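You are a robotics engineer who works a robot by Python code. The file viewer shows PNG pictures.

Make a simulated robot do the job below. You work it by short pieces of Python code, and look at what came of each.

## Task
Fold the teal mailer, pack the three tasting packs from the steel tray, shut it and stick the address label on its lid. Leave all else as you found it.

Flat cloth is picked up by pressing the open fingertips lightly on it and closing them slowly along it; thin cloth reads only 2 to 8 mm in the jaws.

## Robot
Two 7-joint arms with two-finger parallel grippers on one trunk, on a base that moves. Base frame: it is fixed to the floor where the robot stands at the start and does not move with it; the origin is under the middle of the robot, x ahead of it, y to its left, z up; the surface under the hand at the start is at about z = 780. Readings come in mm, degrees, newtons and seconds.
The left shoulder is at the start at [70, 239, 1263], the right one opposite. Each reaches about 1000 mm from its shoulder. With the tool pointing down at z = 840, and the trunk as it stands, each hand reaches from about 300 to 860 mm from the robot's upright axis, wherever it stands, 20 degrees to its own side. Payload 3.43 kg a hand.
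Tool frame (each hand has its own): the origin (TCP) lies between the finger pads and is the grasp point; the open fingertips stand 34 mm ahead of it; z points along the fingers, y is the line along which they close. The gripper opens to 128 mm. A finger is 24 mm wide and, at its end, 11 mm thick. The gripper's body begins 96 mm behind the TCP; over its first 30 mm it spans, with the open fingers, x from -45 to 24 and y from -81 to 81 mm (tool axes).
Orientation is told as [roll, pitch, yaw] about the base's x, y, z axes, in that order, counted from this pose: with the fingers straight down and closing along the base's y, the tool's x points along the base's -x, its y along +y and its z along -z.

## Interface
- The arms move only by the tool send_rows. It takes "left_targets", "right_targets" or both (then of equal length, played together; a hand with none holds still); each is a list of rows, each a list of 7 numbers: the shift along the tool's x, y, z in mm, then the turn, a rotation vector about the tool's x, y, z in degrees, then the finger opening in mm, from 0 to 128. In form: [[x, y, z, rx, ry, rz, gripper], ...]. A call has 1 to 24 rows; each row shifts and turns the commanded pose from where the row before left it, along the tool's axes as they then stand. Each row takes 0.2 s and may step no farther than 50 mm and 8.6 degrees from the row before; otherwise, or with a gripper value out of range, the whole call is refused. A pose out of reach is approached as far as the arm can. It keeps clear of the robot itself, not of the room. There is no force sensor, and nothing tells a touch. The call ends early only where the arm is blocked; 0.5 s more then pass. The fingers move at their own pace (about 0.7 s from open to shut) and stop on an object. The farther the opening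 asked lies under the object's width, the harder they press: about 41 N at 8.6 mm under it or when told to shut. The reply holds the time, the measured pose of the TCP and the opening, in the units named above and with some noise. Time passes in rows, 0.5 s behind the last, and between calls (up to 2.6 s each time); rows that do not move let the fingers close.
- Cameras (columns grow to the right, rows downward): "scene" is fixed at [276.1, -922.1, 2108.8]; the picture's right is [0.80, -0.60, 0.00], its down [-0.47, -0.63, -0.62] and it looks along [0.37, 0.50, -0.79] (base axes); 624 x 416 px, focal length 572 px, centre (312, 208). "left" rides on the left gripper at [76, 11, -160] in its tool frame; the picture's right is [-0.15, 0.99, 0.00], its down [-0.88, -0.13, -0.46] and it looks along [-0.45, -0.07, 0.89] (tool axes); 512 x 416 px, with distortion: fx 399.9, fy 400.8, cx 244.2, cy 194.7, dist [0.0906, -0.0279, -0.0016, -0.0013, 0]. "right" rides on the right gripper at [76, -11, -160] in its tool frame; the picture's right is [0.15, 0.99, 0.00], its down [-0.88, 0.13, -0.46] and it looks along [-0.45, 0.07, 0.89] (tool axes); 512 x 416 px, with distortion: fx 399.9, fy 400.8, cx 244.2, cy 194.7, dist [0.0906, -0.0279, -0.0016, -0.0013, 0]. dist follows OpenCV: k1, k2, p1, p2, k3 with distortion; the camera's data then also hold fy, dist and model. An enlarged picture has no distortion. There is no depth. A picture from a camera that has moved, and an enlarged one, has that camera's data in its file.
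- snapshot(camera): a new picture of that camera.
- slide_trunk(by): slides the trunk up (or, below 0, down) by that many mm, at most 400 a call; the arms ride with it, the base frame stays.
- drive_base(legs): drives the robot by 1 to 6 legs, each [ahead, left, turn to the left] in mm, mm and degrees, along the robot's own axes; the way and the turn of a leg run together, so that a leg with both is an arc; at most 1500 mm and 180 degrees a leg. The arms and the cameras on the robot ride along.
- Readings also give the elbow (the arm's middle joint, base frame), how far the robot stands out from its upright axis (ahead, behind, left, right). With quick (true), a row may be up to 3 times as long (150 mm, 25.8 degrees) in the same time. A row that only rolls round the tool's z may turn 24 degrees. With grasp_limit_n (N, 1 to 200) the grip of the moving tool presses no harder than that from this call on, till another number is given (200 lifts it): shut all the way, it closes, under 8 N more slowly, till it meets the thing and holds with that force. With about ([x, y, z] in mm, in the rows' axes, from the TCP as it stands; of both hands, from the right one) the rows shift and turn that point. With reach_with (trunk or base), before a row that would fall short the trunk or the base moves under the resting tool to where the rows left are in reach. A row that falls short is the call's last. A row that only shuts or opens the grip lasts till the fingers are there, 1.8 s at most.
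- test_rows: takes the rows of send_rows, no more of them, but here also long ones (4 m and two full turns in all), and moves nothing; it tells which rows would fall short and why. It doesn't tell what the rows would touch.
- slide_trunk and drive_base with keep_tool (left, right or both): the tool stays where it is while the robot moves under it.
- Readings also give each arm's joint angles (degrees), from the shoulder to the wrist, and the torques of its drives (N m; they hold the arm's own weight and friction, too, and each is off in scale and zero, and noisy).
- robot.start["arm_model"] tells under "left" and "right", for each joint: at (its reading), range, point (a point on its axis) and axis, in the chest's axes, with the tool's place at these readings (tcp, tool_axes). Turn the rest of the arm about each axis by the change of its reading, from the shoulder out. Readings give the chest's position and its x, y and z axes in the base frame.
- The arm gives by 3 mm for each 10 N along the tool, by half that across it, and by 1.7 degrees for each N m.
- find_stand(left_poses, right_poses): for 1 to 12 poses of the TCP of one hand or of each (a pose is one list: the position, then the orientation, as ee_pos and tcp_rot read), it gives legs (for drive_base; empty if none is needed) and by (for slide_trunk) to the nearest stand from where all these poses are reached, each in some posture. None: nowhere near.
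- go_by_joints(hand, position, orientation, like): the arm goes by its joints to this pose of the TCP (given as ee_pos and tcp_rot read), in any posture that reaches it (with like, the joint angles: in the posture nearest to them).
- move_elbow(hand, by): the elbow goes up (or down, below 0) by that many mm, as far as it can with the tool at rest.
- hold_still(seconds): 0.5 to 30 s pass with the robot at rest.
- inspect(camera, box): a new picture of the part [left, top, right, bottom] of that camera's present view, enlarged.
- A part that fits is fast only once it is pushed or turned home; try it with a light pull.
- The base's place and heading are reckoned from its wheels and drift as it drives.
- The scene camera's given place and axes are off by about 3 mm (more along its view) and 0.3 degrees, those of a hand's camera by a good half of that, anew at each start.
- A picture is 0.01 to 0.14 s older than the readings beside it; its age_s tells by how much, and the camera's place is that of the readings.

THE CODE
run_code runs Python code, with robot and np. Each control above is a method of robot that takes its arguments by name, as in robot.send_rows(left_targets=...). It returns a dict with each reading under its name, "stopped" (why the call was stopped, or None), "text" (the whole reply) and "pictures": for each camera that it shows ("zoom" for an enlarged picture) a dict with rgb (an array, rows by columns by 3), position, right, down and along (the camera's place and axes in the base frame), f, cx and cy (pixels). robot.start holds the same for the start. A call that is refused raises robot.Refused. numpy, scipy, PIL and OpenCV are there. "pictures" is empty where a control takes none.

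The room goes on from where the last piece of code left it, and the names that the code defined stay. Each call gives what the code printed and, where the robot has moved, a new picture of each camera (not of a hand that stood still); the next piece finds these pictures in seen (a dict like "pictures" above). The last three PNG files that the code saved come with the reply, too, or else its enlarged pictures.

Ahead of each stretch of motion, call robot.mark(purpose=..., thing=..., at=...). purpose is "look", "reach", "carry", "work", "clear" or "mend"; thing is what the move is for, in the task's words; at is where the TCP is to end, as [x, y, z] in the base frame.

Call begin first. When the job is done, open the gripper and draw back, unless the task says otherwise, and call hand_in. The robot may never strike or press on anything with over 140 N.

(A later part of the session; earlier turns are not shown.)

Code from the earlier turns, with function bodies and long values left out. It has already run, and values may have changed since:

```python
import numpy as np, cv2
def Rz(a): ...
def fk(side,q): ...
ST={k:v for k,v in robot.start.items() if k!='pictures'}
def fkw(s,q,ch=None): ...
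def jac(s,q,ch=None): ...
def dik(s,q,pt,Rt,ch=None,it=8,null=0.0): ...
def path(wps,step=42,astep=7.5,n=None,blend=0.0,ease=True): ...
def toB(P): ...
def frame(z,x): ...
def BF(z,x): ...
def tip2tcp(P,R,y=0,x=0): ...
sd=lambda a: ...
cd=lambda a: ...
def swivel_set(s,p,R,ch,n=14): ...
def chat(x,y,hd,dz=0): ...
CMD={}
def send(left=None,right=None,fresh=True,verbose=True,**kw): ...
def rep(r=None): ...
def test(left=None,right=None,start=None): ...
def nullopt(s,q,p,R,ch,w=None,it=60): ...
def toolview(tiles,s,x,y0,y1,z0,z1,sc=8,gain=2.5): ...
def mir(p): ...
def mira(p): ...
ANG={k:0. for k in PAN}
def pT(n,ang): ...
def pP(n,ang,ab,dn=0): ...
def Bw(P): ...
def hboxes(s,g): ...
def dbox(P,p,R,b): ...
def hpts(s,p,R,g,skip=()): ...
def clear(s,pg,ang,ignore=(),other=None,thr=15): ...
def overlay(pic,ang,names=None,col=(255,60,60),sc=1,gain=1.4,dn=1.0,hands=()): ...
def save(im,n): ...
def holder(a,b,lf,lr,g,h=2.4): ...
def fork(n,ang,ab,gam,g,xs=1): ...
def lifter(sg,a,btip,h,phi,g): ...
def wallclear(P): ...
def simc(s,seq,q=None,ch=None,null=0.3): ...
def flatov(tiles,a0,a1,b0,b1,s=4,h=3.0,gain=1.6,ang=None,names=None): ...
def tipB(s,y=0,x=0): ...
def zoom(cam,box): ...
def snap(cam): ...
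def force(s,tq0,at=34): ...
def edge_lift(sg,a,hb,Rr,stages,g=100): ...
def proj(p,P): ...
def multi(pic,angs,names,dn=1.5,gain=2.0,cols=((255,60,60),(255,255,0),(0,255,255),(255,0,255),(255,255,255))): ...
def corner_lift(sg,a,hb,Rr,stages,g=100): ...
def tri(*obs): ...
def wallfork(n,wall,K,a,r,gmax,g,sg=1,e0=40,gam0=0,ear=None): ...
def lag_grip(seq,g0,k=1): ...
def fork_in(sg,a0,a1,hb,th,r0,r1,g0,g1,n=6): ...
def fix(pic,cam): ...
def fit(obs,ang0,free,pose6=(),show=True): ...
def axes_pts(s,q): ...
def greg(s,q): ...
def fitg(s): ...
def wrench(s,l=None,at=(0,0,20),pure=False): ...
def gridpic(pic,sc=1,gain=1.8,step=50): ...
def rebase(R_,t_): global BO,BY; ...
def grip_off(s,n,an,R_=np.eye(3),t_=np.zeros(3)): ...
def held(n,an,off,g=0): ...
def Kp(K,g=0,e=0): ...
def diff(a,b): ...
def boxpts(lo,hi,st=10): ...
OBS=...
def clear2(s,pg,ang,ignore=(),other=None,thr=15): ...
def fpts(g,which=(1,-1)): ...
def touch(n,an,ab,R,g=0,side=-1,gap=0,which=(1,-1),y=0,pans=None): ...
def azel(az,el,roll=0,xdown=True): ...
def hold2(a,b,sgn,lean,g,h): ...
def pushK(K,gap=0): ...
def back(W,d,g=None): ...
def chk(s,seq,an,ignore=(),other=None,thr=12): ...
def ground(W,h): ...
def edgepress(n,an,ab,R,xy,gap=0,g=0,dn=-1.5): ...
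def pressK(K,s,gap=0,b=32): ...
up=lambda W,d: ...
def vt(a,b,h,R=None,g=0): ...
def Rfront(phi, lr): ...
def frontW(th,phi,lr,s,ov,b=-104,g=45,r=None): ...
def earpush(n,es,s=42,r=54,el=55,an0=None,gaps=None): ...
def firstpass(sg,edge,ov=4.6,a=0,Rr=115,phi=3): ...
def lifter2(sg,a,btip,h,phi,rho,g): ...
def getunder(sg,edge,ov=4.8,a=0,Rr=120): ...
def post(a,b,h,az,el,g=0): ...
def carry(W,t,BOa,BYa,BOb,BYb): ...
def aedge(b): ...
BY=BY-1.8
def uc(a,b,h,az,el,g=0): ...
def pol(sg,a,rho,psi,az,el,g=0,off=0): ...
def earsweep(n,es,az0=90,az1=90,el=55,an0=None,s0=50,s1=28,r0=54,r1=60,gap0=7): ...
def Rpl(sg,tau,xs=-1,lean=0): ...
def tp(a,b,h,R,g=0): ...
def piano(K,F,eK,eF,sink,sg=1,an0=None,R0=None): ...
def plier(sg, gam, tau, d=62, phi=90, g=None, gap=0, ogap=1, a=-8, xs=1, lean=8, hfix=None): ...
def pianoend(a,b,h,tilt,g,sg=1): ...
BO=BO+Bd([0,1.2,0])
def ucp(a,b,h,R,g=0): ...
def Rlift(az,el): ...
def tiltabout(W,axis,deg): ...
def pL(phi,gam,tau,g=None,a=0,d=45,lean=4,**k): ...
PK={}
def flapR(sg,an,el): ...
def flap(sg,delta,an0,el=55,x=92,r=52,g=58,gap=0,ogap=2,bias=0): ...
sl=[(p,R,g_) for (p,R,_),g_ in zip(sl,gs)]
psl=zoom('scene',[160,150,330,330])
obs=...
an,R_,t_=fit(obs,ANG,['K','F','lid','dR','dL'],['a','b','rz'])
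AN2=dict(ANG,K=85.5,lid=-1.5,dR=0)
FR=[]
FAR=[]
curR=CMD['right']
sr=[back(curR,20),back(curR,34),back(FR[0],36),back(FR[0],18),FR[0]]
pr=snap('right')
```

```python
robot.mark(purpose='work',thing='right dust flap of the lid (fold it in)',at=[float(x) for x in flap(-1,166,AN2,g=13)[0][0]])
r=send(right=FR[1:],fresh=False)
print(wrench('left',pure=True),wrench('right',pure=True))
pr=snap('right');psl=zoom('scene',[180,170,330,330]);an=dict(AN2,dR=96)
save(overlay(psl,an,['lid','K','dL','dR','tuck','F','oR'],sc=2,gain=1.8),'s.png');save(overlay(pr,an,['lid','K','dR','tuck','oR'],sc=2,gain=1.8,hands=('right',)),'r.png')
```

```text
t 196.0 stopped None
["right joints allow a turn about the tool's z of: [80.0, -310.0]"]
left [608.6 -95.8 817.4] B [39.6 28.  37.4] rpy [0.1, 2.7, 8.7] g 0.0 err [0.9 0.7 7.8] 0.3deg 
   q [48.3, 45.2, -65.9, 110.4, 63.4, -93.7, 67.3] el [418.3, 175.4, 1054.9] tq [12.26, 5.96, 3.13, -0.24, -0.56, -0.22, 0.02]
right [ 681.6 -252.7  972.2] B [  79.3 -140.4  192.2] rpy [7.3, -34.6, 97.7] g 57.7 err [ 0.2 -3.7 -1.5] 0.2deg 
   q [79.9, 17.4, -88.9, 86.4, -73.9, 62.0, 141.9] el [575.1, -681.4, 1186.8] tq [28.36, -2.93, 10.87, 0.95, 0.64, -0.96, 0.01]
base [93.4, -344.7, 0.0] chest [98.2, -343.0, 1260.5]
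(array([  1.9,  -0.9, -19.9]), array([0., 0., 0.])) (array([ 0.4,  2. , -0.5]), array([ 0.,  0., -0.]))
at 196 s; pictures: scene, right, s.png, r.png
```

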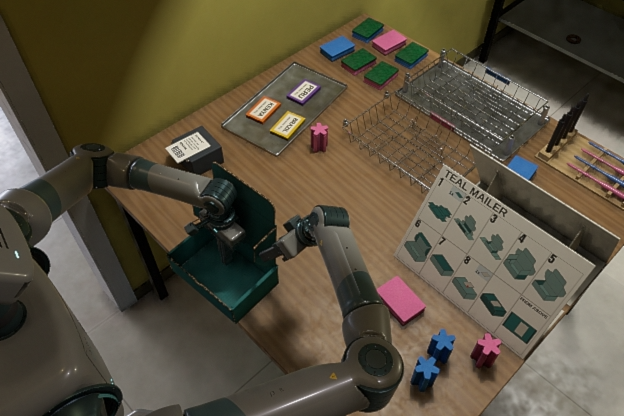

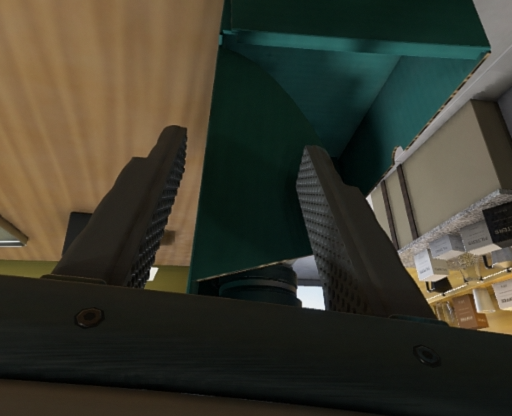

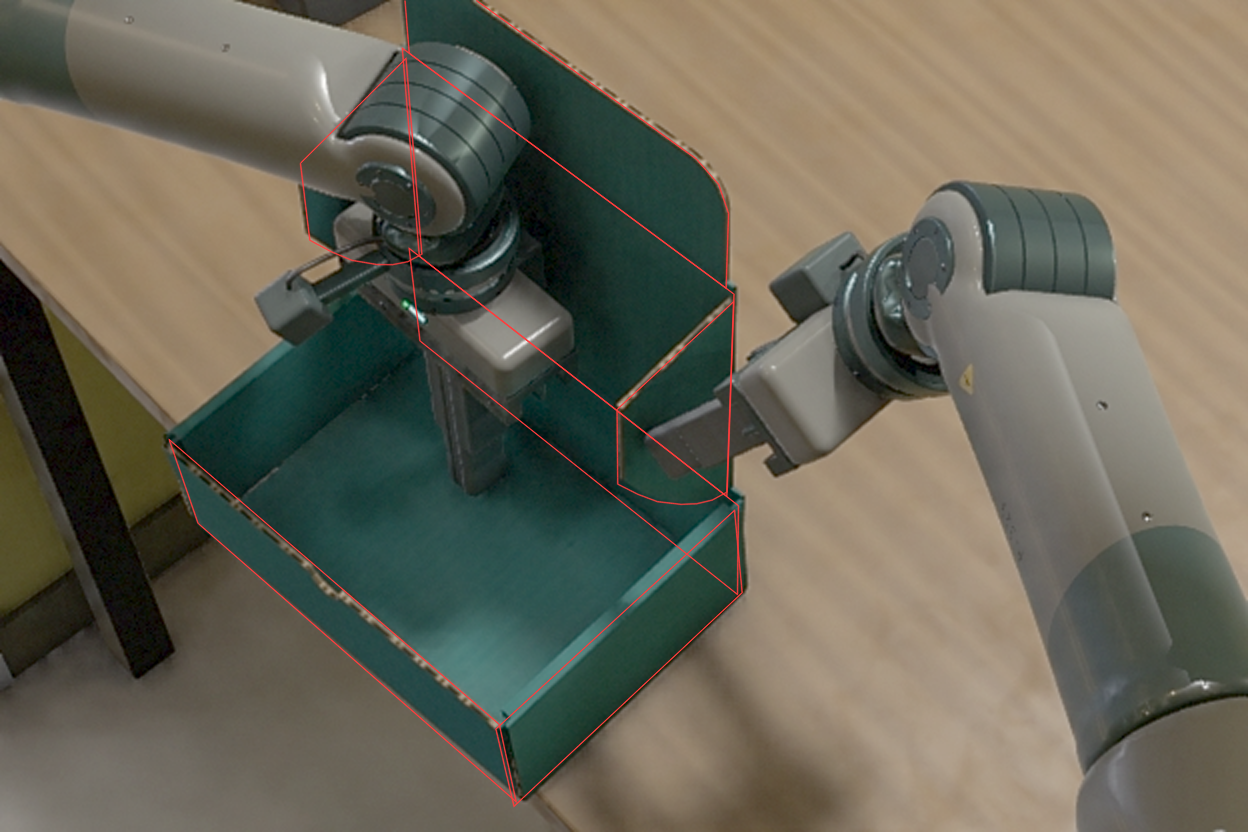

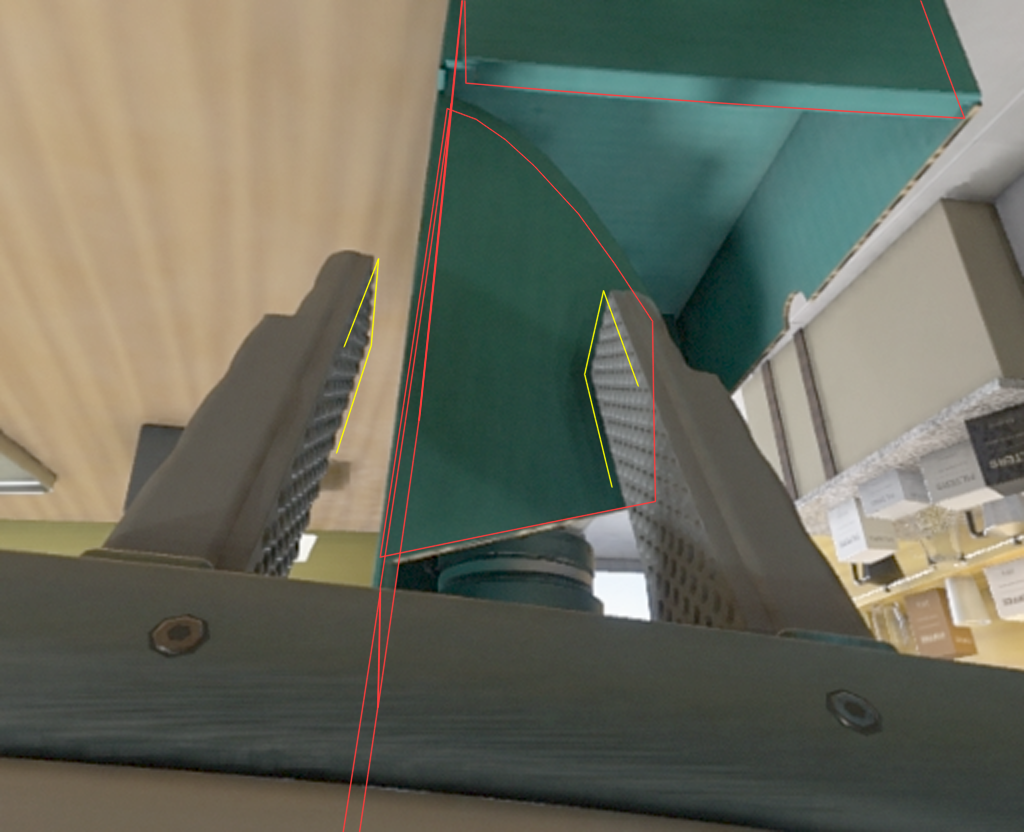

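```python
FR2=[]
for d_,bias,og in[(112,1,3),(126,1,1),(139,1,0),(149,1,-1),(158,1,-1.5),(166,1,-2)]:
    w,a_,need=flap(-1,d_,AN2,g=None,bias=bias,ogap=og);FR2.append(w)
FR2=FR2+[FR2[-1]]
print([round(w[2],1) for w in FR2])
rel=[flap(-1,148,AN2,g=31)[0],flap(-1,120,AN2,g=52)[0]]
Rr=FR2[-1][1]
out=path([rel[-1],tp(78,-150,188,Rr,58),tp(62,-270,200,Rr,58)],step=42,blend=15)
out=[(p,R,58) for p,R,_ in out]
r=send(right=FR2+rel+out,fresh=False)
print(wrench('left',pure=True),wrench('right',pure=True))
ANG.update(AN2);ANG.update(dR=88,dL=89)
pr=snap('right');psl=zoom('scene',[160,150,330,330])
save(overlay(psl,ANG,['lid','K','dL','dR','tuck','F','oR'],sc=2,gain=1.8),'s.png');save(overlay(pr,ANG,['lid','K','dR','tuck','oR'],sc=2,gain=1.8,hands=('right',)),'r.png')
P=fk('left',ST['left_joint angles']);print(np.linalg.norm(np.diff(np.vstack([P[2],P[0]]),axis=0),axis=1).round(),P[2].round())
```

```text
[49.4, 42.5, 34.8, 27.4, 20.2, 13.3, 13.3]
t 199.5 stopped None
["right joints allow a turn about the tool's z of: [80.0, -300.0]"]
left [607.7 -95.8 817.5] B [38.8 28.2 37.5] rpy [0.3, 2.9, 8.7] g 0.0 err [0.1 0.9 7.9] 0.3deg 
   q [48.3, 45.1, -65.9, 110.2, 63.6, -93.9, 67.3] el [418.3, 175.4, 1054.9] tq [12.14, 6.0, 4.31, 0.14, -1.0, 0.27, 0.06]
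right [ 698.9 -404.  1005.8] B [  65.5 -292.1  225.8] rpy [7.1, -34.9, 97.8] g 57.7 err [ 0.6 -2.6 -1.9] 0.3deg 
   q [81.0, 33.9, -85.3, 91.3, -67.8, 69.4, 131.3] el [532.4, -796.0, 1204.6] tq [28.32, -0.74, 10.11, 0.33, 0.42, -0.39, 0.05]
base [93.4, -344.7, 0.0] chest [96.9, -343.4, 1259.7]
(array([  3.8,  -2.2, -19.6]), array([ 0., -0.,  0.])) (array([ 0. , -0.6, -0.4]), array([-0.,  0., -0.]))
[ 76. 129. 302. 113. 229.  55. 181.] [[  66.  162.    1.]
 [  66.  238.    1.]
 [ 133.  329.  -59.]
 [ 317.  520. -203.]
 [ 398.  443. -214.]
 [ 518.  249. -203.]
 [ 516.  249. -258.]]
at 200 s; pictures: scene, right, s.png, r.png
```

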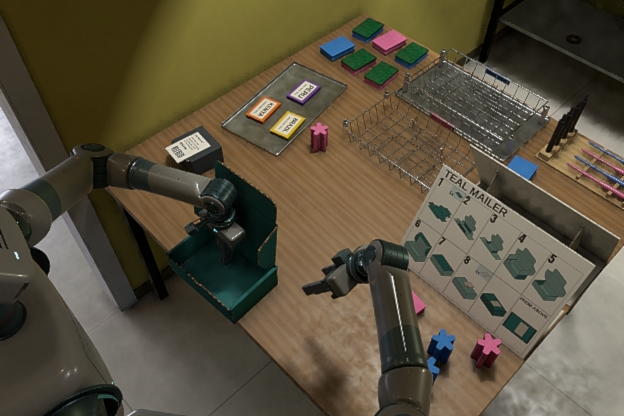

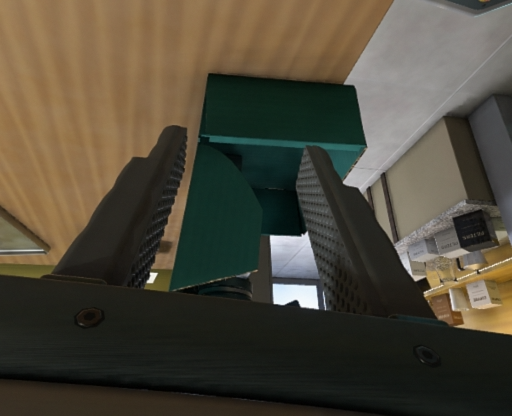

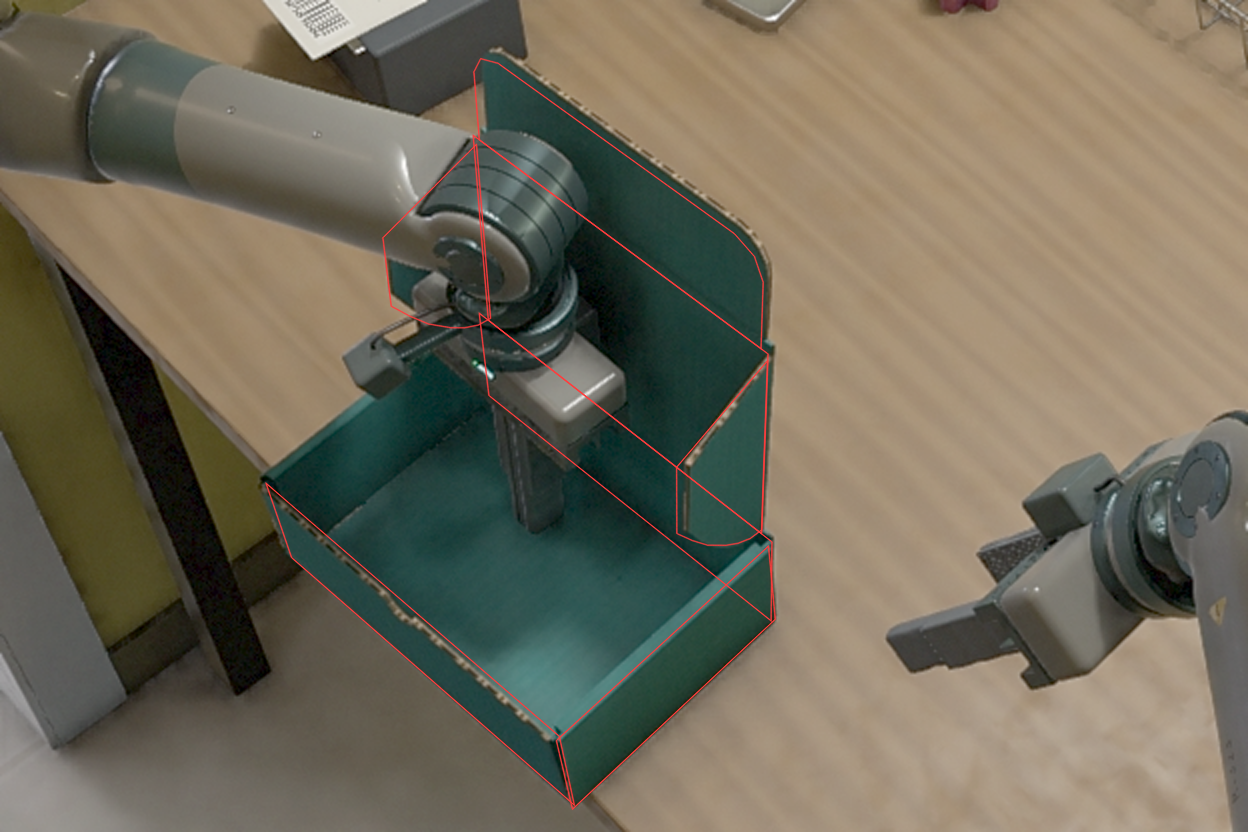

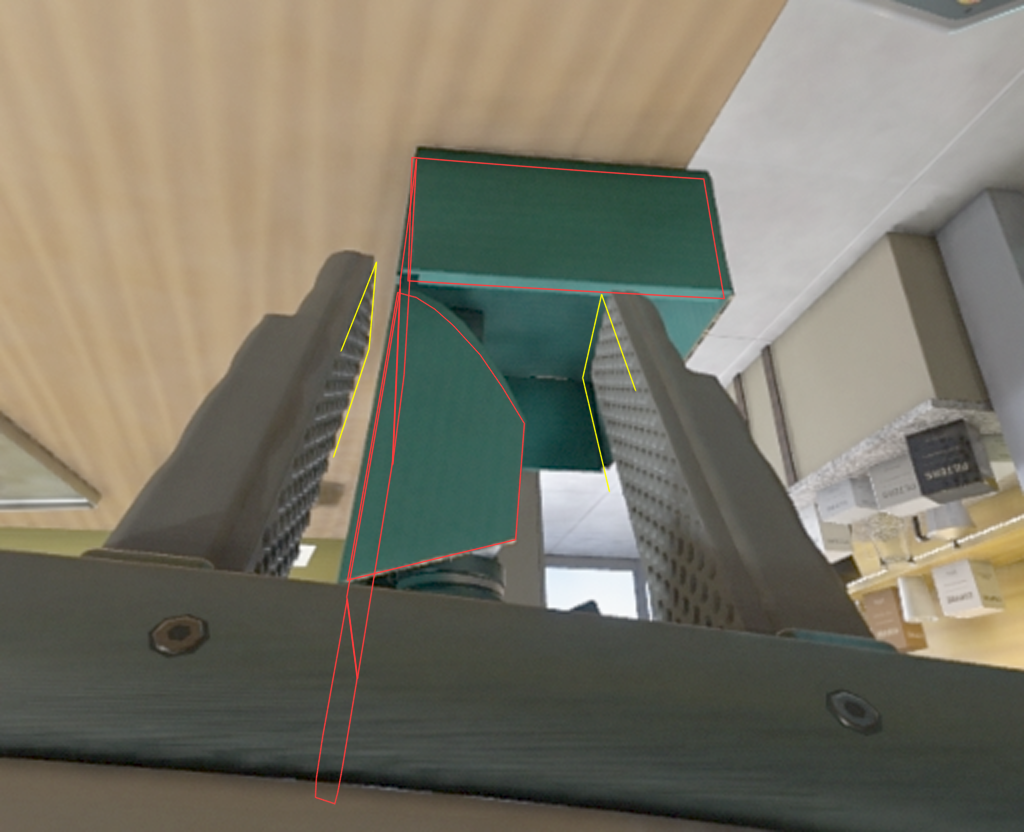

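```python
def Rtilt(yaw,tilt):
    z=Rz(yaw)@np.array([sd(tilt),0,-cd(tilt)]);return frame(z,Rz(yaw)@np.array([-1.,0,0]))
def grasp(nm,tilt,back_=0,dz=0,g=90):
    c,yaw=PK[nm];R=Rtilt(yaw,tilt);P=np.array([c[0],c[1],782+2+12*sd(tilt)+dz])-Rz(yaw)@[back_,0,0]
    return tip2tcp(P,R),R,g
BOX=np.array([775,-71,780.])
def boxp(tilt,h,a=0,b=0,yaw=12):
    R=Rtilt(yaw,tilt);return tip2tcp(BOX+Rz(yaw)@[a,b,h],R),R,70
def run(seq,q,ch,null):
    cur=(*fkw('left',q,ch)[:2],0);out=[]
    for nm,w in seq:
        mc=1e9;me=0
        for (p,R,g) in path([cur,w],ease=False):
            q,e=dik('left',q,p,R,ch,null=null);pts=fkw('left',q,ch)[2];me=max(me,e)
            mc=min(mc,min(wallclear(pts[3]+(pts[5]-pts[3])*t) for t in(0,.3,.6,1)))
        cur=w
        if nm: out.append('%s c%d e%.0f q4 %d el%s'%(nm,mc,me,q[3],pts[3].round().astype(int).tolist()))
    return out,q
q0=np.array(ST['left_joint angles'],float)
for (x,y,hd,dz,tl) in[(345,-200,0,0,25),(345,-150,0,0,25),(370,-230,0,-80,25),(370,-260,10,-80,25),(360,-200,-10,-60,25),(375,-200,0,-100,20)]:
    ch0=chat(93,-345,0);ch=chat(x,y,hd,dz)
    _,q=run([('',boxp(15,12,64)),('',boxp(tl,150,-40,150))],q0,ch0,.1)
    seq=[]
    for nm in('Kenya','Brazil','Peru'):
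        seq+=[(nm[0]+'up',grasp(nm,tl,dz=110)),(nm[0],grasp(nm,tl)),('',grasp(nm,tl,dz=110)),('via',boxp(tl,130,-50,180)),('',boxp(tl,130,-25)),('box',boxp(tl,12)),('',boxp(tl,130,-25)),('',boxp(tl,130,-50,180))]
    o,q=run(seq,q,ch,.1);print((x,y,hd,dz,tl));print('   ',' | '.join(o))
```

```text
(345, -200, 0, 0, 25)
    Kup c53 e0 q4 91 el[595, 404, 1129] | K c66 e0 q4 83 el[592, 383, 1079] | via c17 e130 q4 144 el[518, 413, 1082] | box c237 e4 q4 135 el[706, 240, 1021] | Bup c34 e98 q4 96 el[651, 367, 1119] | B c110 e0 q4 88 el[640, 346, 1065] | via c40 e131 q4 144 el[522, 416, 1090] | box c237 e4 q4 135 el[706, 240, 1021] | Pup c27 e99 q4 46 el[743, 285, 1137] | P c209 e0 q4 31 el[756, 239, 1096] | via c38 e129 q4 144 el[515, 411, 1076] | box c237 e4 q4 135 el[706, 240, 1021]
(345, -150, 0, 0, 25)
    Kup c10 e0 q4 96 el[609, 443, 1120] | K c29 e0 q4 88 el[602, 423, 1071] | via c0 e111 q4 144 el[590, 404, 1031] | box c249 e0 q4 131 el[743, 234, 1027] | Bup c24 e95 q4 98 el[673, 401, 1121] | B c79 e0 q4 91 el[659, 379, 1063] | via c37 e112 q4 144 el[598, 406, 1040] | box c249 e0 q4 131 el[743, 234, 1027] | Pup c9 e97 q4 54 el[743, 333, 1133] | P c161 e0 q4 42 el[746, 294, 1083] | via c27 e111 q4 144 el[591, 404, 1031] | box c249 e0 q4 131 el[743, 234, 1027]
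(370, -230, 0, -80, 25)
    Kup c69 e0 q4 95 el[597, 396, 1087] | K c71 e0 q4 91 el[590, 386, 1045] | via c16 e193 q4 144 el[481, 435, 1163] | box c259 e61 q4 144 el[768, 227, 1012] | Bup c25 e144 q4 101 el[655, 366, 1082] | B c108 e0 q4 97 el[643, 355, 1031] | via c18 e189 q4 144 el[486, 434, 1158] | box c259 e61 q4 144 el[768, 227, 1012] | Pup c22 e144 q4 55 el[748, 293, 1088] | P c195 e0 q4 49 el[745, 272, 1034] | via c17 e189 q4 144 el[485, 434, 1157] | box c259 e61 q4 144 el[768, 227, 1012]
(370, -260, 10, -80, 25)
    Kup c79 e0 q4 84 el[592, 351, 1066] | K c116 e0 q4 79 el[582, 337, 1017] | via c51 e115 q4 144 el[462, 397, 1076] | box c236 e35 q4 143 el[690, 240, 998] | Bup c48 e81 q4 91 el[637, 325, 1071] | B c148 e0 q4 87 el[624, 310, 1014] | via c49 e117 q4 144 el[462, 400, 1085] | box c236 e35 q4 143 el[690, 240, 998] | Pup c46 e80 q4 29 el[757, 215, 1123] | P c216 e2 q4 8 el[781, 163, 1103] | via c0 e1386 q4 2 el[460, 206, 1548] | box c15 e736 q4 2 el[704, 250, 1330]
(360, -200, -10, -60, 25)
    Kup c38 e0 q4 102 el[603, 429, 1165] | K c40 e0 q4 97 el[612, 419, 1122] | via c17 e290 q4 144 el[513, 436, 1311] | box c283 e71 q4 144 el[815, 209, 1028] | Bup c12 e198 q4 108 el[669, 396, 1130] | B c80 e0 q4 103 el[665, 385, 1083] | via c18 e278 q4 144 el[526, 439, 1293] | box c283 e71 q4 144 el[815, 209, 1028] | Pup c9 e198 q4 66 el[746, 335, 1101] | P c153 e0 q4 60 el[743, 316, 1049] | via c19 e286 q4 144 el[524, 435, 1310] | box c283 e71 q4 144 el[815, 209, 1028]
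(375, -200, 0, -100, 20)
    Kup c52 e0 q4 95 el[626, 417, 1072] | K c53 e0 q4 92 el[614, 410, 1031] | via c11 e131 q4 144 el[595, 429, 1068] | box c264 e41 q4 144 el[802, 226, 1015] | Bup c24 e115 q4 100 el[685, 383, 1075] | B c94 e0 q4 97 el[670, 375, 1023] | via c33 e134 q4 144 el[594, 432, 1081] | box c264 e41 q4 144 el[802, 226, 1015] | Pup c20 e116 q4 53 el[770, 309, 1086] | P c181 e0 q4 49 el[764, 292, 1029] | via c32 e130 q4 144 el[596, 429, 1069] | box c264 e41 q4 144 el[802, 226, 1015]
at 200 s; pictures: none, as the robot has not moved
```

```python
def swivel(s,q,ch,dz,step=10):
    p,R,_=fkw(s,q,ch);q=np.array(q,float)
    z0=fkw(s,q,ch)[2][3][2]
    for i in range(400):
        _,_,J=jac(s,q,ch);nv=np.linalg.svd(J)[2][-1]
        e=fkw(s,q+nv*0.5,ch)[2][3][2]-fkw(s,q,ch)[2][3][2]
        q=q+nv*np.sign(e)*np.sign(dz)*1.5;q,_=dik(s,q,p,R,ch)
        if (fkw(s,q,ch)[2][3][2]-z0-dz)*np.sign(dz)>0:break
    return q
BOX=np.array([830,-70,780.])
ch0=chat(93,-345,0)
_,q1=run([('',boxp(15,12,64)),('',boxp(20,150,-30,170))],q0,ch0,.1);print(q1.round(),fkw('left',q1,ch0)[2][3].round())
for up_ in(0,200,300):
  qq=swivel('left',q1,ch0,up_) if up_ else q1
  print('up',up_,qq.round(),fkw('left',qq,ch0)[2][3].round())
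  for (x,y,hd,dz,tl,nl) in[(345,-200,0,0,20,0),(345,-200,0,0,20,.1),(365,-240,0,-40,22,.1),(365,-270,5,-80,25,.1)]:
    ch=chat(x,y,hd,dz);seq=[]
    for nm in('Kenya','Brazil','Peru'):
        seq+=[('',grasp(nm,tl,dz=110)),(nm[0],grasp(nm,tl)),('',grasp(nm,tl,dz=110)),('via',boxp(tl,130,-35,170)),('',boxp(tl,130,-25)),('box',boxp(tl,12)),('',boxp(tl,130,-25)),('',boxp(tl,130,-35,170))]
    o,q=run(seq,qq,ch,nl);print((x,y,hd,dz,tl,nl));print('   ',' | '.join(o))
```

```text
[ 53.  56. -49. 100.  58. -88.  46.] [ 385.  234. 1126.]
up 0 [ 53.  56. -49. 100.  58. -88.  46.] [ 385.  234. 1126.]
(345, -200, 0, 0, 20, 0)
    K c75 e0 q4 78 el[610, 378, 1088] | via c37 e36 q4 144 el[586, 389, 1085] | box c231 e0 q4 126 el[704, 246, 1024] | B c110 e0 q4 84 el[663, 351, 1106] | via c56 e39 q4 144 el[603, 402, 1134] | box c231 e0 q4 126 el[706, 247, 1027] | P c212 e16 q4 2 el[810, 165, 1150] | via c547 e1365 q4 2 el[457, -151, 1648] | box c591 e1088 q4 2 el[455, -147, 1650]
(345, -200, 0, 0, 20, 0.1)
    K c77 e0 q4 78 el[608, 375, 1080] | via c40 e36 q4 144 el[584, 388, 1080] | box c232 e0 q4 126 el[695, 244, 1012] | B c119 e0 q4 84 el[652, 338, 1068] | via c66 e36 q4 144 el[587, 391, 1089] | box c232 e0 q4 126 el[695, 244, 1012] | P c212 e10 q4 2 el[810, 173, 1159] | via c0 e1283 q4 2 el[60, 243, 1391] | box c226 e1295 q4 2 el[184, 243, 1562]
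(365, -240, 0, -40, 22, 0.1)
    K c91 e0 q4 83 el[598, 363, 1067] | via c51 e69 q4 144 el[557, 390, 1097] | box c234 e0 q4 135 el[711, 245, 1006] | B c127 e0 q4 90 el[642, 333, 1052] | via c69 e70 q4 144 el[558, 392, 1105] | box c234 e0 q4 135 el[711, 245, 1006] | P c213 e0 q4 32 el[769, 225, 1077] | via c70 e68 q4 144 el[556, 388, 1090] | box c234 e0 q4 135 el[711, 245, 1006]
(365, -270, 5, -80, 25, 0.1)
    K c118 e0 q4 81 el[582, 336, 1027] | via c72 e58 q4 144 el[523, 373, 1070] | box c236 e7 q4 138 el[689, 240, 990] | B c149 e0 q4 89 el[624, 310, 1019] | via c81 e59 q4 144 el[523, 375, 1079] | box c236 e7 q4 138 el[689, 240, 990] | P c216 e0 q4 24 el[765, 192, 1068] | via c86 e57 q4 144 el[523, 370, 1061] | box c236 e7 q4 138 el[689, 240, 990]
up 200 [ 108.   56. -130.  100.   77.  -53.   61.] [ 416.  234. 1327.]
(345, -200, 0, 0, 20, 0)
    K c82 e0 q4 78 el[680, 376, 1252] | via c46 e48 q4 144 el[670, 382, 1300] | box c291 e0 q4 126 el[811, 197, 1211] | B c134 e0 q4 84 el[730, 330, 1255] | via c83 e48 q4 144 el[673, 379, 1308] | box c295 e0 q4 126 el[814, 193, 1218] | P c212 e23 q4 2 el[801, 164, 1123] | via c101 e377 q4 144 el[669, 203, 1569] | box c552 e181 q4 130 el[808, -64, 1406]
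(345, -200, 0, 0, 20, 0.1)
    K c63 e0 q4 78 el[637, 394, 1173] | via c31 e37 q4 144 el[594, 397, 1110] | box c232 e0 q4 126 el[695, 244, 1012] | B c119 e0 q4 84 el[652, 338, 1068] | via c66 e36 q4 144 el[587, 391, 1089] | box c232 e0 q4 126 el[695, 244, 1012] | P c212 e10 q4 2 el[810, 173, 1159] | via c0 e1283 q4 2 el[60, 243, 1391] | box c226 e1295 q4 2 el[184, 243, 1562]
(365, -240, 0, -40, 22, 0.1)
    K c79 e0 q4 83 el[617, 379, 1147] | via c47 e72 q4 144 el[561, 395, 1120] | box c234 e0 q4 135 el[711, 245, 1006] | B c127 e0 q4 90 el[642, 333, 1052] | via c69 e70 q4 144 el[558, 392, 1105] | box c234 e0 q4 135 el[711, 245, 1006] | P c213 e0 q4 32 el[769, 225, 1077] | via c70 e68 q4 144 el[556, 388, 1090] | box c234 e0 q4 135 el[711, 245, 1006]
(365, -270, 5, -80, 25, 0.1)
    K c100 e0 q4 81 el[593, 357, 1111] | via c66 e60 q4 144 el[523, 378, 1092] | box c236 e7 q4 138 el[689, 240, 990] | B c149 e0 q4 89 el[624, 310, 1019] | via c81 e59 q4 144 el[523, 375, 1079] | box c236 e7 q4 138 el[689, 240, 990] | P c216 e0 q4 24 el[765, 192, 1068] | via c86 e57 q4 144 el[523, 370, 1061] | box c236 e7 q4 138 el[689, 240, 990]
up 300 [ 118.   50. -147.  100.   83.  -42.   63.] [ 433.  208. 1376.]
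(345, -200, 0, 0, 20, 0)
    K c102 e0 q4 78 el[702, 357, 1280] | via c62 e50 q4 144 el[685, 366, 1332] | box c310 e0 q4 126 el[821, 177, 1238] | B c153 e0 q4 84 el[746, 312, 1279] | via c104 e50 q4 144 el[689, 360, 1342] | box c317 e0 q4 126 el[824, 170, 1246] | P c212 e24 q4 2 el[800, 166, 1121] | via c209 e1594 q4 141 el[767, 277, 1201] | box c552 e181 q4 130 el[808, -64, 1406]
(345, -200, 0, 0, 20, 0.1)
    K c68 e0 q4 78 el[646, 393, 1192] | via c30 e38 q4 144 el[597, 398, 1117] | box c232 e0 q4 126 el[695, 244, 1012] | B c119 e0 q4 84 el[652, 338, 1068] | via c66 e36 q4 144 el[587, 391, 1089] | box c232 e0 q4 126 el[695, 244, 1012] | P c212 e10 q4 2 el[810, 173, 1159] | via c0 e1283 q4 2 el[60, 243, 1391] | box c226 e1295 q4 2 el[184, 243, 1562]
(365, -240, 0, -40, 22, 0.1)
    K c81 e0 q4 83 el[624, 379, 1165] | via c47 e72 q4 144 el[562, 396, 1125] | box c234 e0 q4 135 el[711, 245, 1006] | B c127 e0 q4 90 el[642, 333, 1052] | via c69 e70 q4 144 el[558, 392, 1105] | box c234 e0 q4 135 el[711, 245, 1006] | P c213 e0 q4 32 el[769, 225, 1077] | via c70 e68 q4 144 el[556, 388, 1090] | box c234 e0 q4 135 el[711, 245, 1006]
(365, -270, 5, -80, 25, 0.1)
    K c101 e0 q4 81 el[598, 357, 1130] | via c65 e61 q4 144 el[524, 379, 1098] | box c236 e7 q4 138 el[689, 240, 990] | B c149 e0 q4 89 el[624, 310, 1019] | via c81 e59 q4 144 el[523, 375, 1079] | box c236 e7 q4 138 el[689, 240, 990] | P c216 e0 q4 24 el[765, 192, 1068] | via c86 e57 q4 144 el[523, 370, 1061] | box c236 e7 q4 138 el[689, 240, 990]
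at 200 s; pictures: none, as the robot has not moved
```

```python
print({k:(v.min(0).round().tolist(),v.max(0).round().tolist()) for k,v in OBS.items()})
C=OBS['card'];print(C[C[:,2]>C[:,2].max()-15][[0,-1]].round())
def seqs(tls,bk=(0,0,20)):
    seq=[]
    for k,(nm,tl) in enumerate(zip(('Brazil','Kenya','Peru'),tls)):
        h=5+12*sd(tl)+12*k
        seq+=[('',grasp(nm,tl,bk[k],dz=80)),(nm[0],grasp(nm,tl,bk[k])),('',grasp(nm,tl,bk[k],dz=80)),('',boxp(tl,105,10,230)),('v',boxp(tl,100,-15-bk[k],150)),('',boxp(tl,100,-15-bk[k],30)),('box',boxp(tl,h,5-bk[k],0)),('',boxp(tl,105,-10,30)),('',boxp(tl,105,-15,170))]
    return seq
import itertools,time
t0=time.time()
for BOX in (np.array([860,-50,780.]),):
  for (x,y,hd,dz,tls) in[(320,-340,0,-60,(20,20,45)),(340,-340,0,-60,(15,20,42)),(340,-340,-8,-40,(15,20,38)),(350,-330,10,-60,(15,20,45)),(300,-300,0,-60,(20,20,45)),(300,-320,-12,-40,(15,20,42))]:
    _,q1=run([('',boxp(15,12,64)),('',boxp(20,120,-20,170))],q0,ch0,.1)
    o,q=run(seqs(tls),q1,chat(x,y,hd,dz),.05);print(BOX,(x,y,hd,dz,tls));print('   ',' | '.join(o))
print(time.time()-t0)
```

```text
{'star': ([1044.0, 74.0, 780.0], [1100.0, 130.0, 872.0]), 'disp': ([655.0, 225.0, 780.0], [797.0, 352.0, 856.0]), 'tray': ([870.0, 150.0, 780.0], [1250.0, 420.0, 800.0]), 'sponge': ([855.0, -530.0, 780.0], [945.0, -405.0, 815.0]), 'stars2': ([730.0, -720.0, 780.0], [930.0, -590.0, 875.0]), 'card': ([984.0, -805.0, 780.0], [1168.0, -339.0, 1060.0])}
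[[1114. -339. 1060.]
 [1168. -789. 1060.]]
[860. -50. 780.] (320, -340, 0, -60, (20, 20, 45))
    B c242 e0 q4 68 el[624, 219, 1041] | v c129 e0 q4 131 el[480, 308, 1114] | box c234 e0 q4 125 el[591, 211, 989] | K c189 e0 q4 54 el[612, 234, 1055] | v c130 e0 q4 131 el[480, 307, 1108] | box c236 e0 q4 126 el[593, 210, 989] | P c234 e0 q4 39 el[671, 172, 1030] | v c116 e21 q4 144 el[423, 323, 1149] | box c239 e8 q4 140 el[511, 199, 922]
[860. -50. 780.] (340, -340, 0, -60, (15, 20, 42))
    B c242 e0 q4 67 el[645, 221, 1046] | v c131 e0 q4 130 el[499, 310, 1119] | box c232 e0 q4 125 el[612, 215, 997] | K c189 e0 q4 60 el[609, 249, 1057] | v c125 e0 q4 134 el[485, 314, 1125] | box c231 e0 q4 129 el[604, 216, 990] | P c232 e0 q4 44 el[676, 187, 1029] | v c118 e37 q4 144 el[441, 325, 1176] | box c231 e24 q4 142 el[537, 210, 937]
[860. -50. 780.] (340, -340, -8, -40, (15, 20, 38))
    B c228 e0 q4 72 el[647, 235, 1080] | v c146 e0 q4 133 el[520, 308, 1246] | box c220 e0 q4 128 el[623, 226, 1033] | K c189 e0 q4 64 el[611, 260, 1095] | v c147 e0 q4 137 el[514, 308, 1261] | box c216 e0 q4 132 el[616, 230, 1033] | P c229 e0 q4 46 el[691, 191, 1052] | v c143 e39 q4 144 el[497, 309, 1274] | box c208 e36 q4 144 el[596, 239, 1034]
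[860. -50. 780.] (350, -330, 10, -60, (15, 20, 45))
    B c253 e0 q4 61 el[645, 210, 1038] | v c138 e0 q4 127 el[504, 300, 1057] | box c239 e0 q4 119 el[605, 208, 985] | K c189 e0 q4 55 el[610, 245, 1052] | v c130 e0 q4 130 el[488, 305, 1059] | box c236 e0 q4 124 el[598, 211, 981] | P c234 e0 q4 38 el[668, 181, 1030] | v c108 e19 q4 144 el[394, 309, 1030] | box c257 e0 q4 138 el[501, 181, 889]
[860. -50. 780.] (300, -300, 0, -60, (20, 20, 45))
    B c221 e0 q4 68 el[626, 240, 1036] | v c109 e0 q4 131 el[505, 326, 1077] | box c229 e0 q4 122 el[607, 219, 981] | K c189 e0 q4 57 el[606, 264, 1053] | v c109 e0 q4 131 el[504, 325, 1075] | box c230 e0 q4 122 el[610, 219, 984] | P c234 e0 q4 41 el[663, 198, 1028] | v c82 e23 q4 144 el[428, 337, 1055] | box c245 e0 q4 137 el[524, 197, 898]
[860. -50. 780.] (300, -320, -12, -40, (15, 20, 42))
    B c230 e0 q4 68 el[647, 233, 1082] | v c141 e0 q4 131 el[526, 313, 1246] | box c220 e0 q4 125 el[622, 226, 1036] | K c189 e0 q4 60 el[611, 260, 1097] | v c141 e0 q4 134 el[520, 314, 1259] | box c215 e0 q4 129 el[616, 230, 1036] | P c232 e0 q4 44 el[677, 194, 1052] | v c137 e32 q4 144 el[508, 316, 1262] | box c209 e19 q4 141 el[594, 239, 1030]
37.76282262802124
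at 200 s; pictures: none, as the robot has not moved
```

```python
BOXT=np.array([855,-52,780.])
curL=CMD['left']
def hook(O,yaw,a,b,tilt,h=5.0):
    R=Rtilt(yaw,tilt);return ground((tip2tcp(O+Rz(yaw)@[a,b,0],R),R,0),h)
w0=hook(BO,BY,42,22,2,6);w1=hook(BO,BY,60,4,14);w2=hook(BO,BY,67,3,15)
Oe=BOXT
w3=hook(Oe,12,67,3,22)
s1=path([curL,w0,w1,w2],step=14,astep=7,blend=4,ease=False)
s2=path([w2,w3],n=10)
w4=hook(Oe,12,20,20,24,50);w5=hook(Oe,12,-25,60,24,104);w6=(hook(Oe,14,-30,175,22,118)[0],Rtilt(18,22),92)
s3=path([w3,w4,w5,w6],step=44,blend=14)
s3=[(p,R,0 if g_<10 else g_) for p,R,g_ in s3]
print(len(s1),len(s2),len(s3),[round(w[2]) for w in s3])
chk('left',s1,ANG,thr=8)
BO0,BY0=BO.copy(),BY;BO,BY=Oe.copy(),12
chk('left',s3,ANG,thr=10,other=CMD['right']);BO,BY=BO0,BY0
print(simc('left',s1+s2+s3,null=.05)[:3]);print(test(left=s1+s2+s3))
```

```text
4 10 7 [0, 0, 0, 0, 41, 76, 92]
  left 0 [41. 23.  5.] {'base': ('f-', 2.9), 'lid': ('body', 7.6), 'table': 4.3}
  left 1 [49. 15.  7.] {'base': ('f+', 4.3), 'table': 5.4}
  left 2 [57.  7.  8.] {'base': ('f+', 3.8), 'table': 5.1}
  left 3 [67.  3.  8.] {'base': ('f+', 4.2), 'K': ('f-', 2.2), 'table': 5.0}
(208, np.float64(0.0), array([ 52.,  55., -50.,  96.,  53., -84.,  49.]))
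every row is in reach
at 200 s; pictures: scene
```

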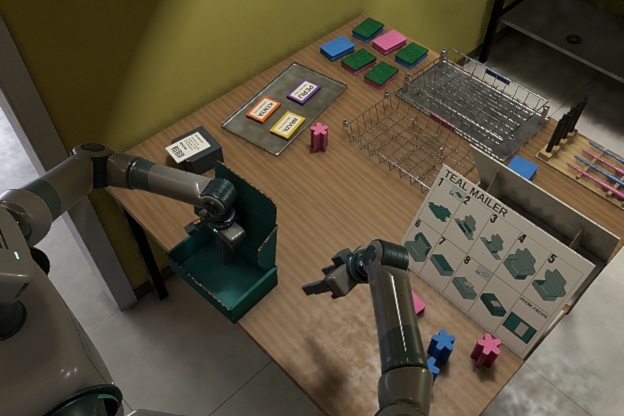

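```python
robot.mark(purpose='carry',thing='teal mailer (slide it from the table edge to its packing place)',at=[float(x) for x in w3[0]])
r=send(left=s1+s2,fresh=False)
BO,BY=Oe.copy(),12.
pl=snap('left');pr=snap('right');psl=zoom('scene',[215,110,385,290])
save(overlay(psl,ANG,['lid','K','dL','dR','tuck','F','oR','oL'],sc=2,gain=1.8),'s.png');save(overlay(pr,ANG,['lid','K','dR','tuck','oR','F'],sc=2,gain=1.8,hands=('right',)),'r.png');save(overlay(pl,ANG,['base','K','iL','iR','F'],sc=2,gain=2.2,hands=('left',)),'l.png')
```

```text
t 203.0 stopped None
["left joints allow a turn about the tool's z of: [220.0, -190.0]"]
left [907.6 -36.1 820.5] B [344.5  25.7  40.5] rpy [0.2, -21.8, 12.0] g 0.0 err [ 0.5  1.6 -0.5] 0.3deg 
   q [60.4, 29.7, -64.9, 63.0, 48.1, -70.0, 44.0] el [509.3, 80.7, 1082.1] tq [27.53, 4.06, 8.31, 3.22, -0.59, -0.41, 0.03]
right [ 700.1 -403.5 1004.4] B [  66.7 -291.9  224.4] rpy [7.2, -34.8, 97.6] g 57.7 err [ 1.8 -2.4 -3.3] 0.1deg 
   q [81.9, 34.1, -86.3, 91.9, -67.2, 68.7, 131.4] el [530.8, -800.2, 1208.8] tq [27.31, -0.28, 10.34, 0.14, 0.49, -0.44, -0.05]
base [93.4, -344.7, 0.0] chest [99.3, -343.0, 1259.3]
at 203 s; pictures: scene, left, s.png, r.png, l.png
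```

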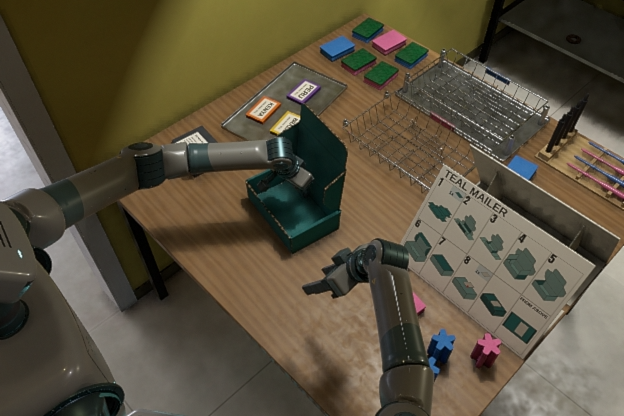

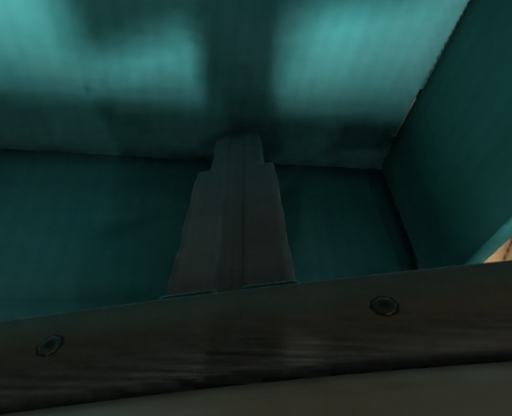

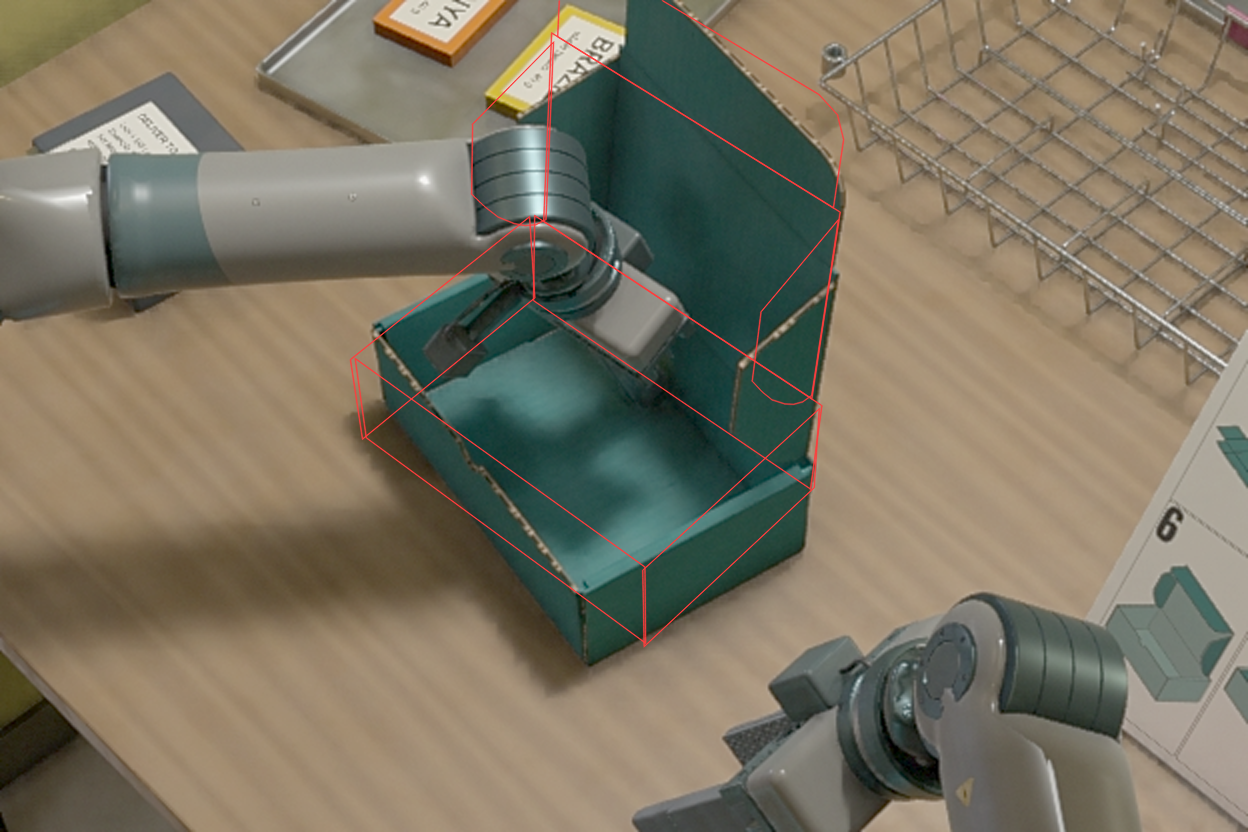

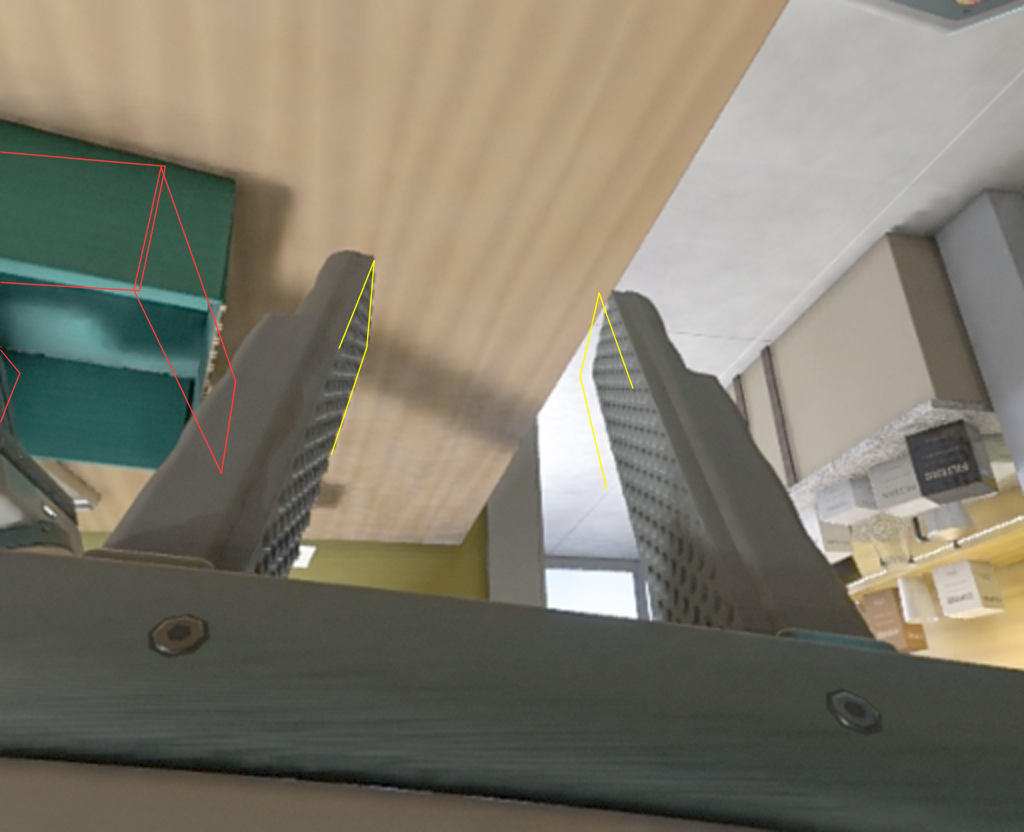

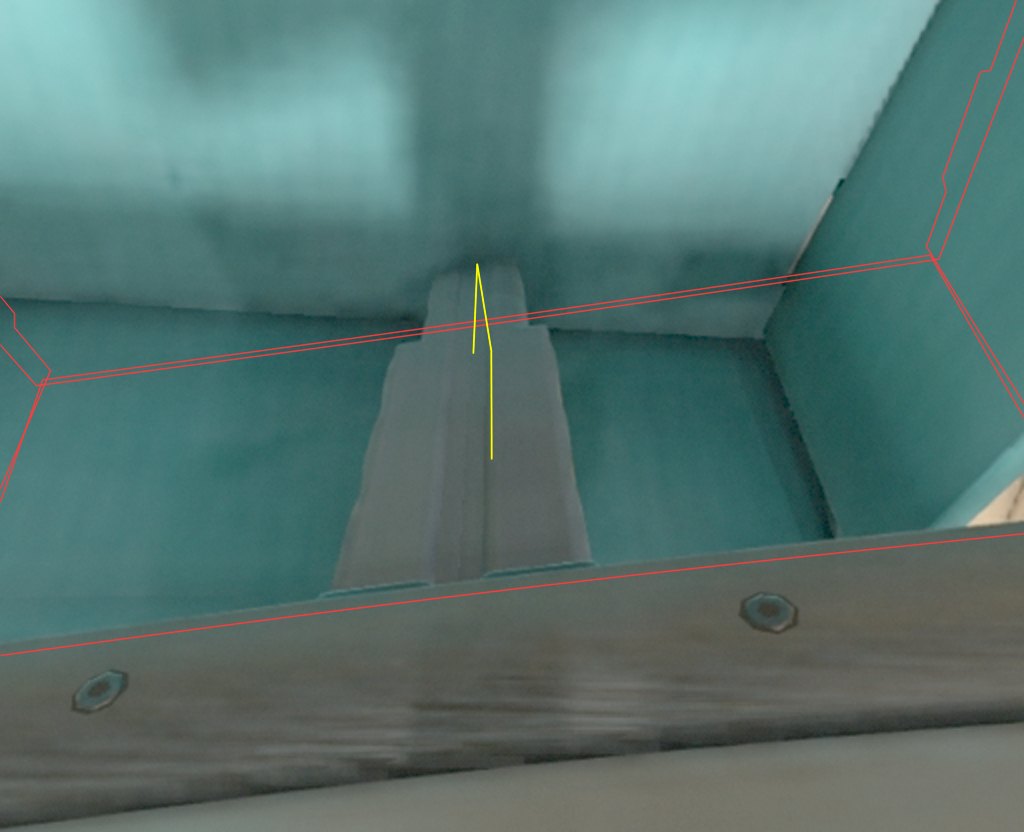

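```python
obs=[(pr,235/2,180/2,'oR',(-80.7,-122.5),-1.5),(pr,221/2,303/2,'oR',(-80.7,-201.5),-1.5),(pl,763/2,339/2,'base',(77.8,114),1.5),
(psl,589/2,664/2,'oR',(-80.7,-122.5),-1.5),(psl,804/2,547/2,'oR',(80.7,-122.5),-1.5),(psl,838/2,275/2,'lid',(309,-112.5),0),(psl,741/2,366/2,'dR',(279,-181),0),(psl,375/2,331/2,'F',(-157.5,120.5),0),(psl,581/2,593/2,'F',(-157.5,-120.5),0),(psl,623/2,50/2,'lid',(307,112.5),0),(psl,519/2,117/2,'dL',(279,181),0),(psl,812/2,463/2,'K',(157.3,-120.5),0)]
an,R_,t_=fit(obs,ANG,['K','F','lid','dR','dL'],['a','b','rz'])
rebase(R_,t_);ANG.update(an);print(BO,BY,tipB('left'))
save(overlay(psl,ANG,['lid','K','dL','dR','tuck','F','oR','oL'],sc=2,gain=1.8),'s.png');save(overlay(pl,ANG,['base','K','iL','iR','F'],sc=2,gain=2.2,hands=('left',)),'l.png')
```

```text
{'K': 86.8, 'F': 88.1, 'lid': -3.2, 'dR': 84.2, 'dL': 87.7, 'a': -5.2, 'b': -9.3, 'rz': -14.7} res [3.9 3.3 0.8 3.2 2.6 1.7 0.9 1.4 1.1 1.9 0.1 1.8]
[851.85707542 -62.20146109 780.        ] -2.746191197796808 [66.60868376 32.07090031  8.93167421]
at 203 s; pictures: s.png, l.png
```

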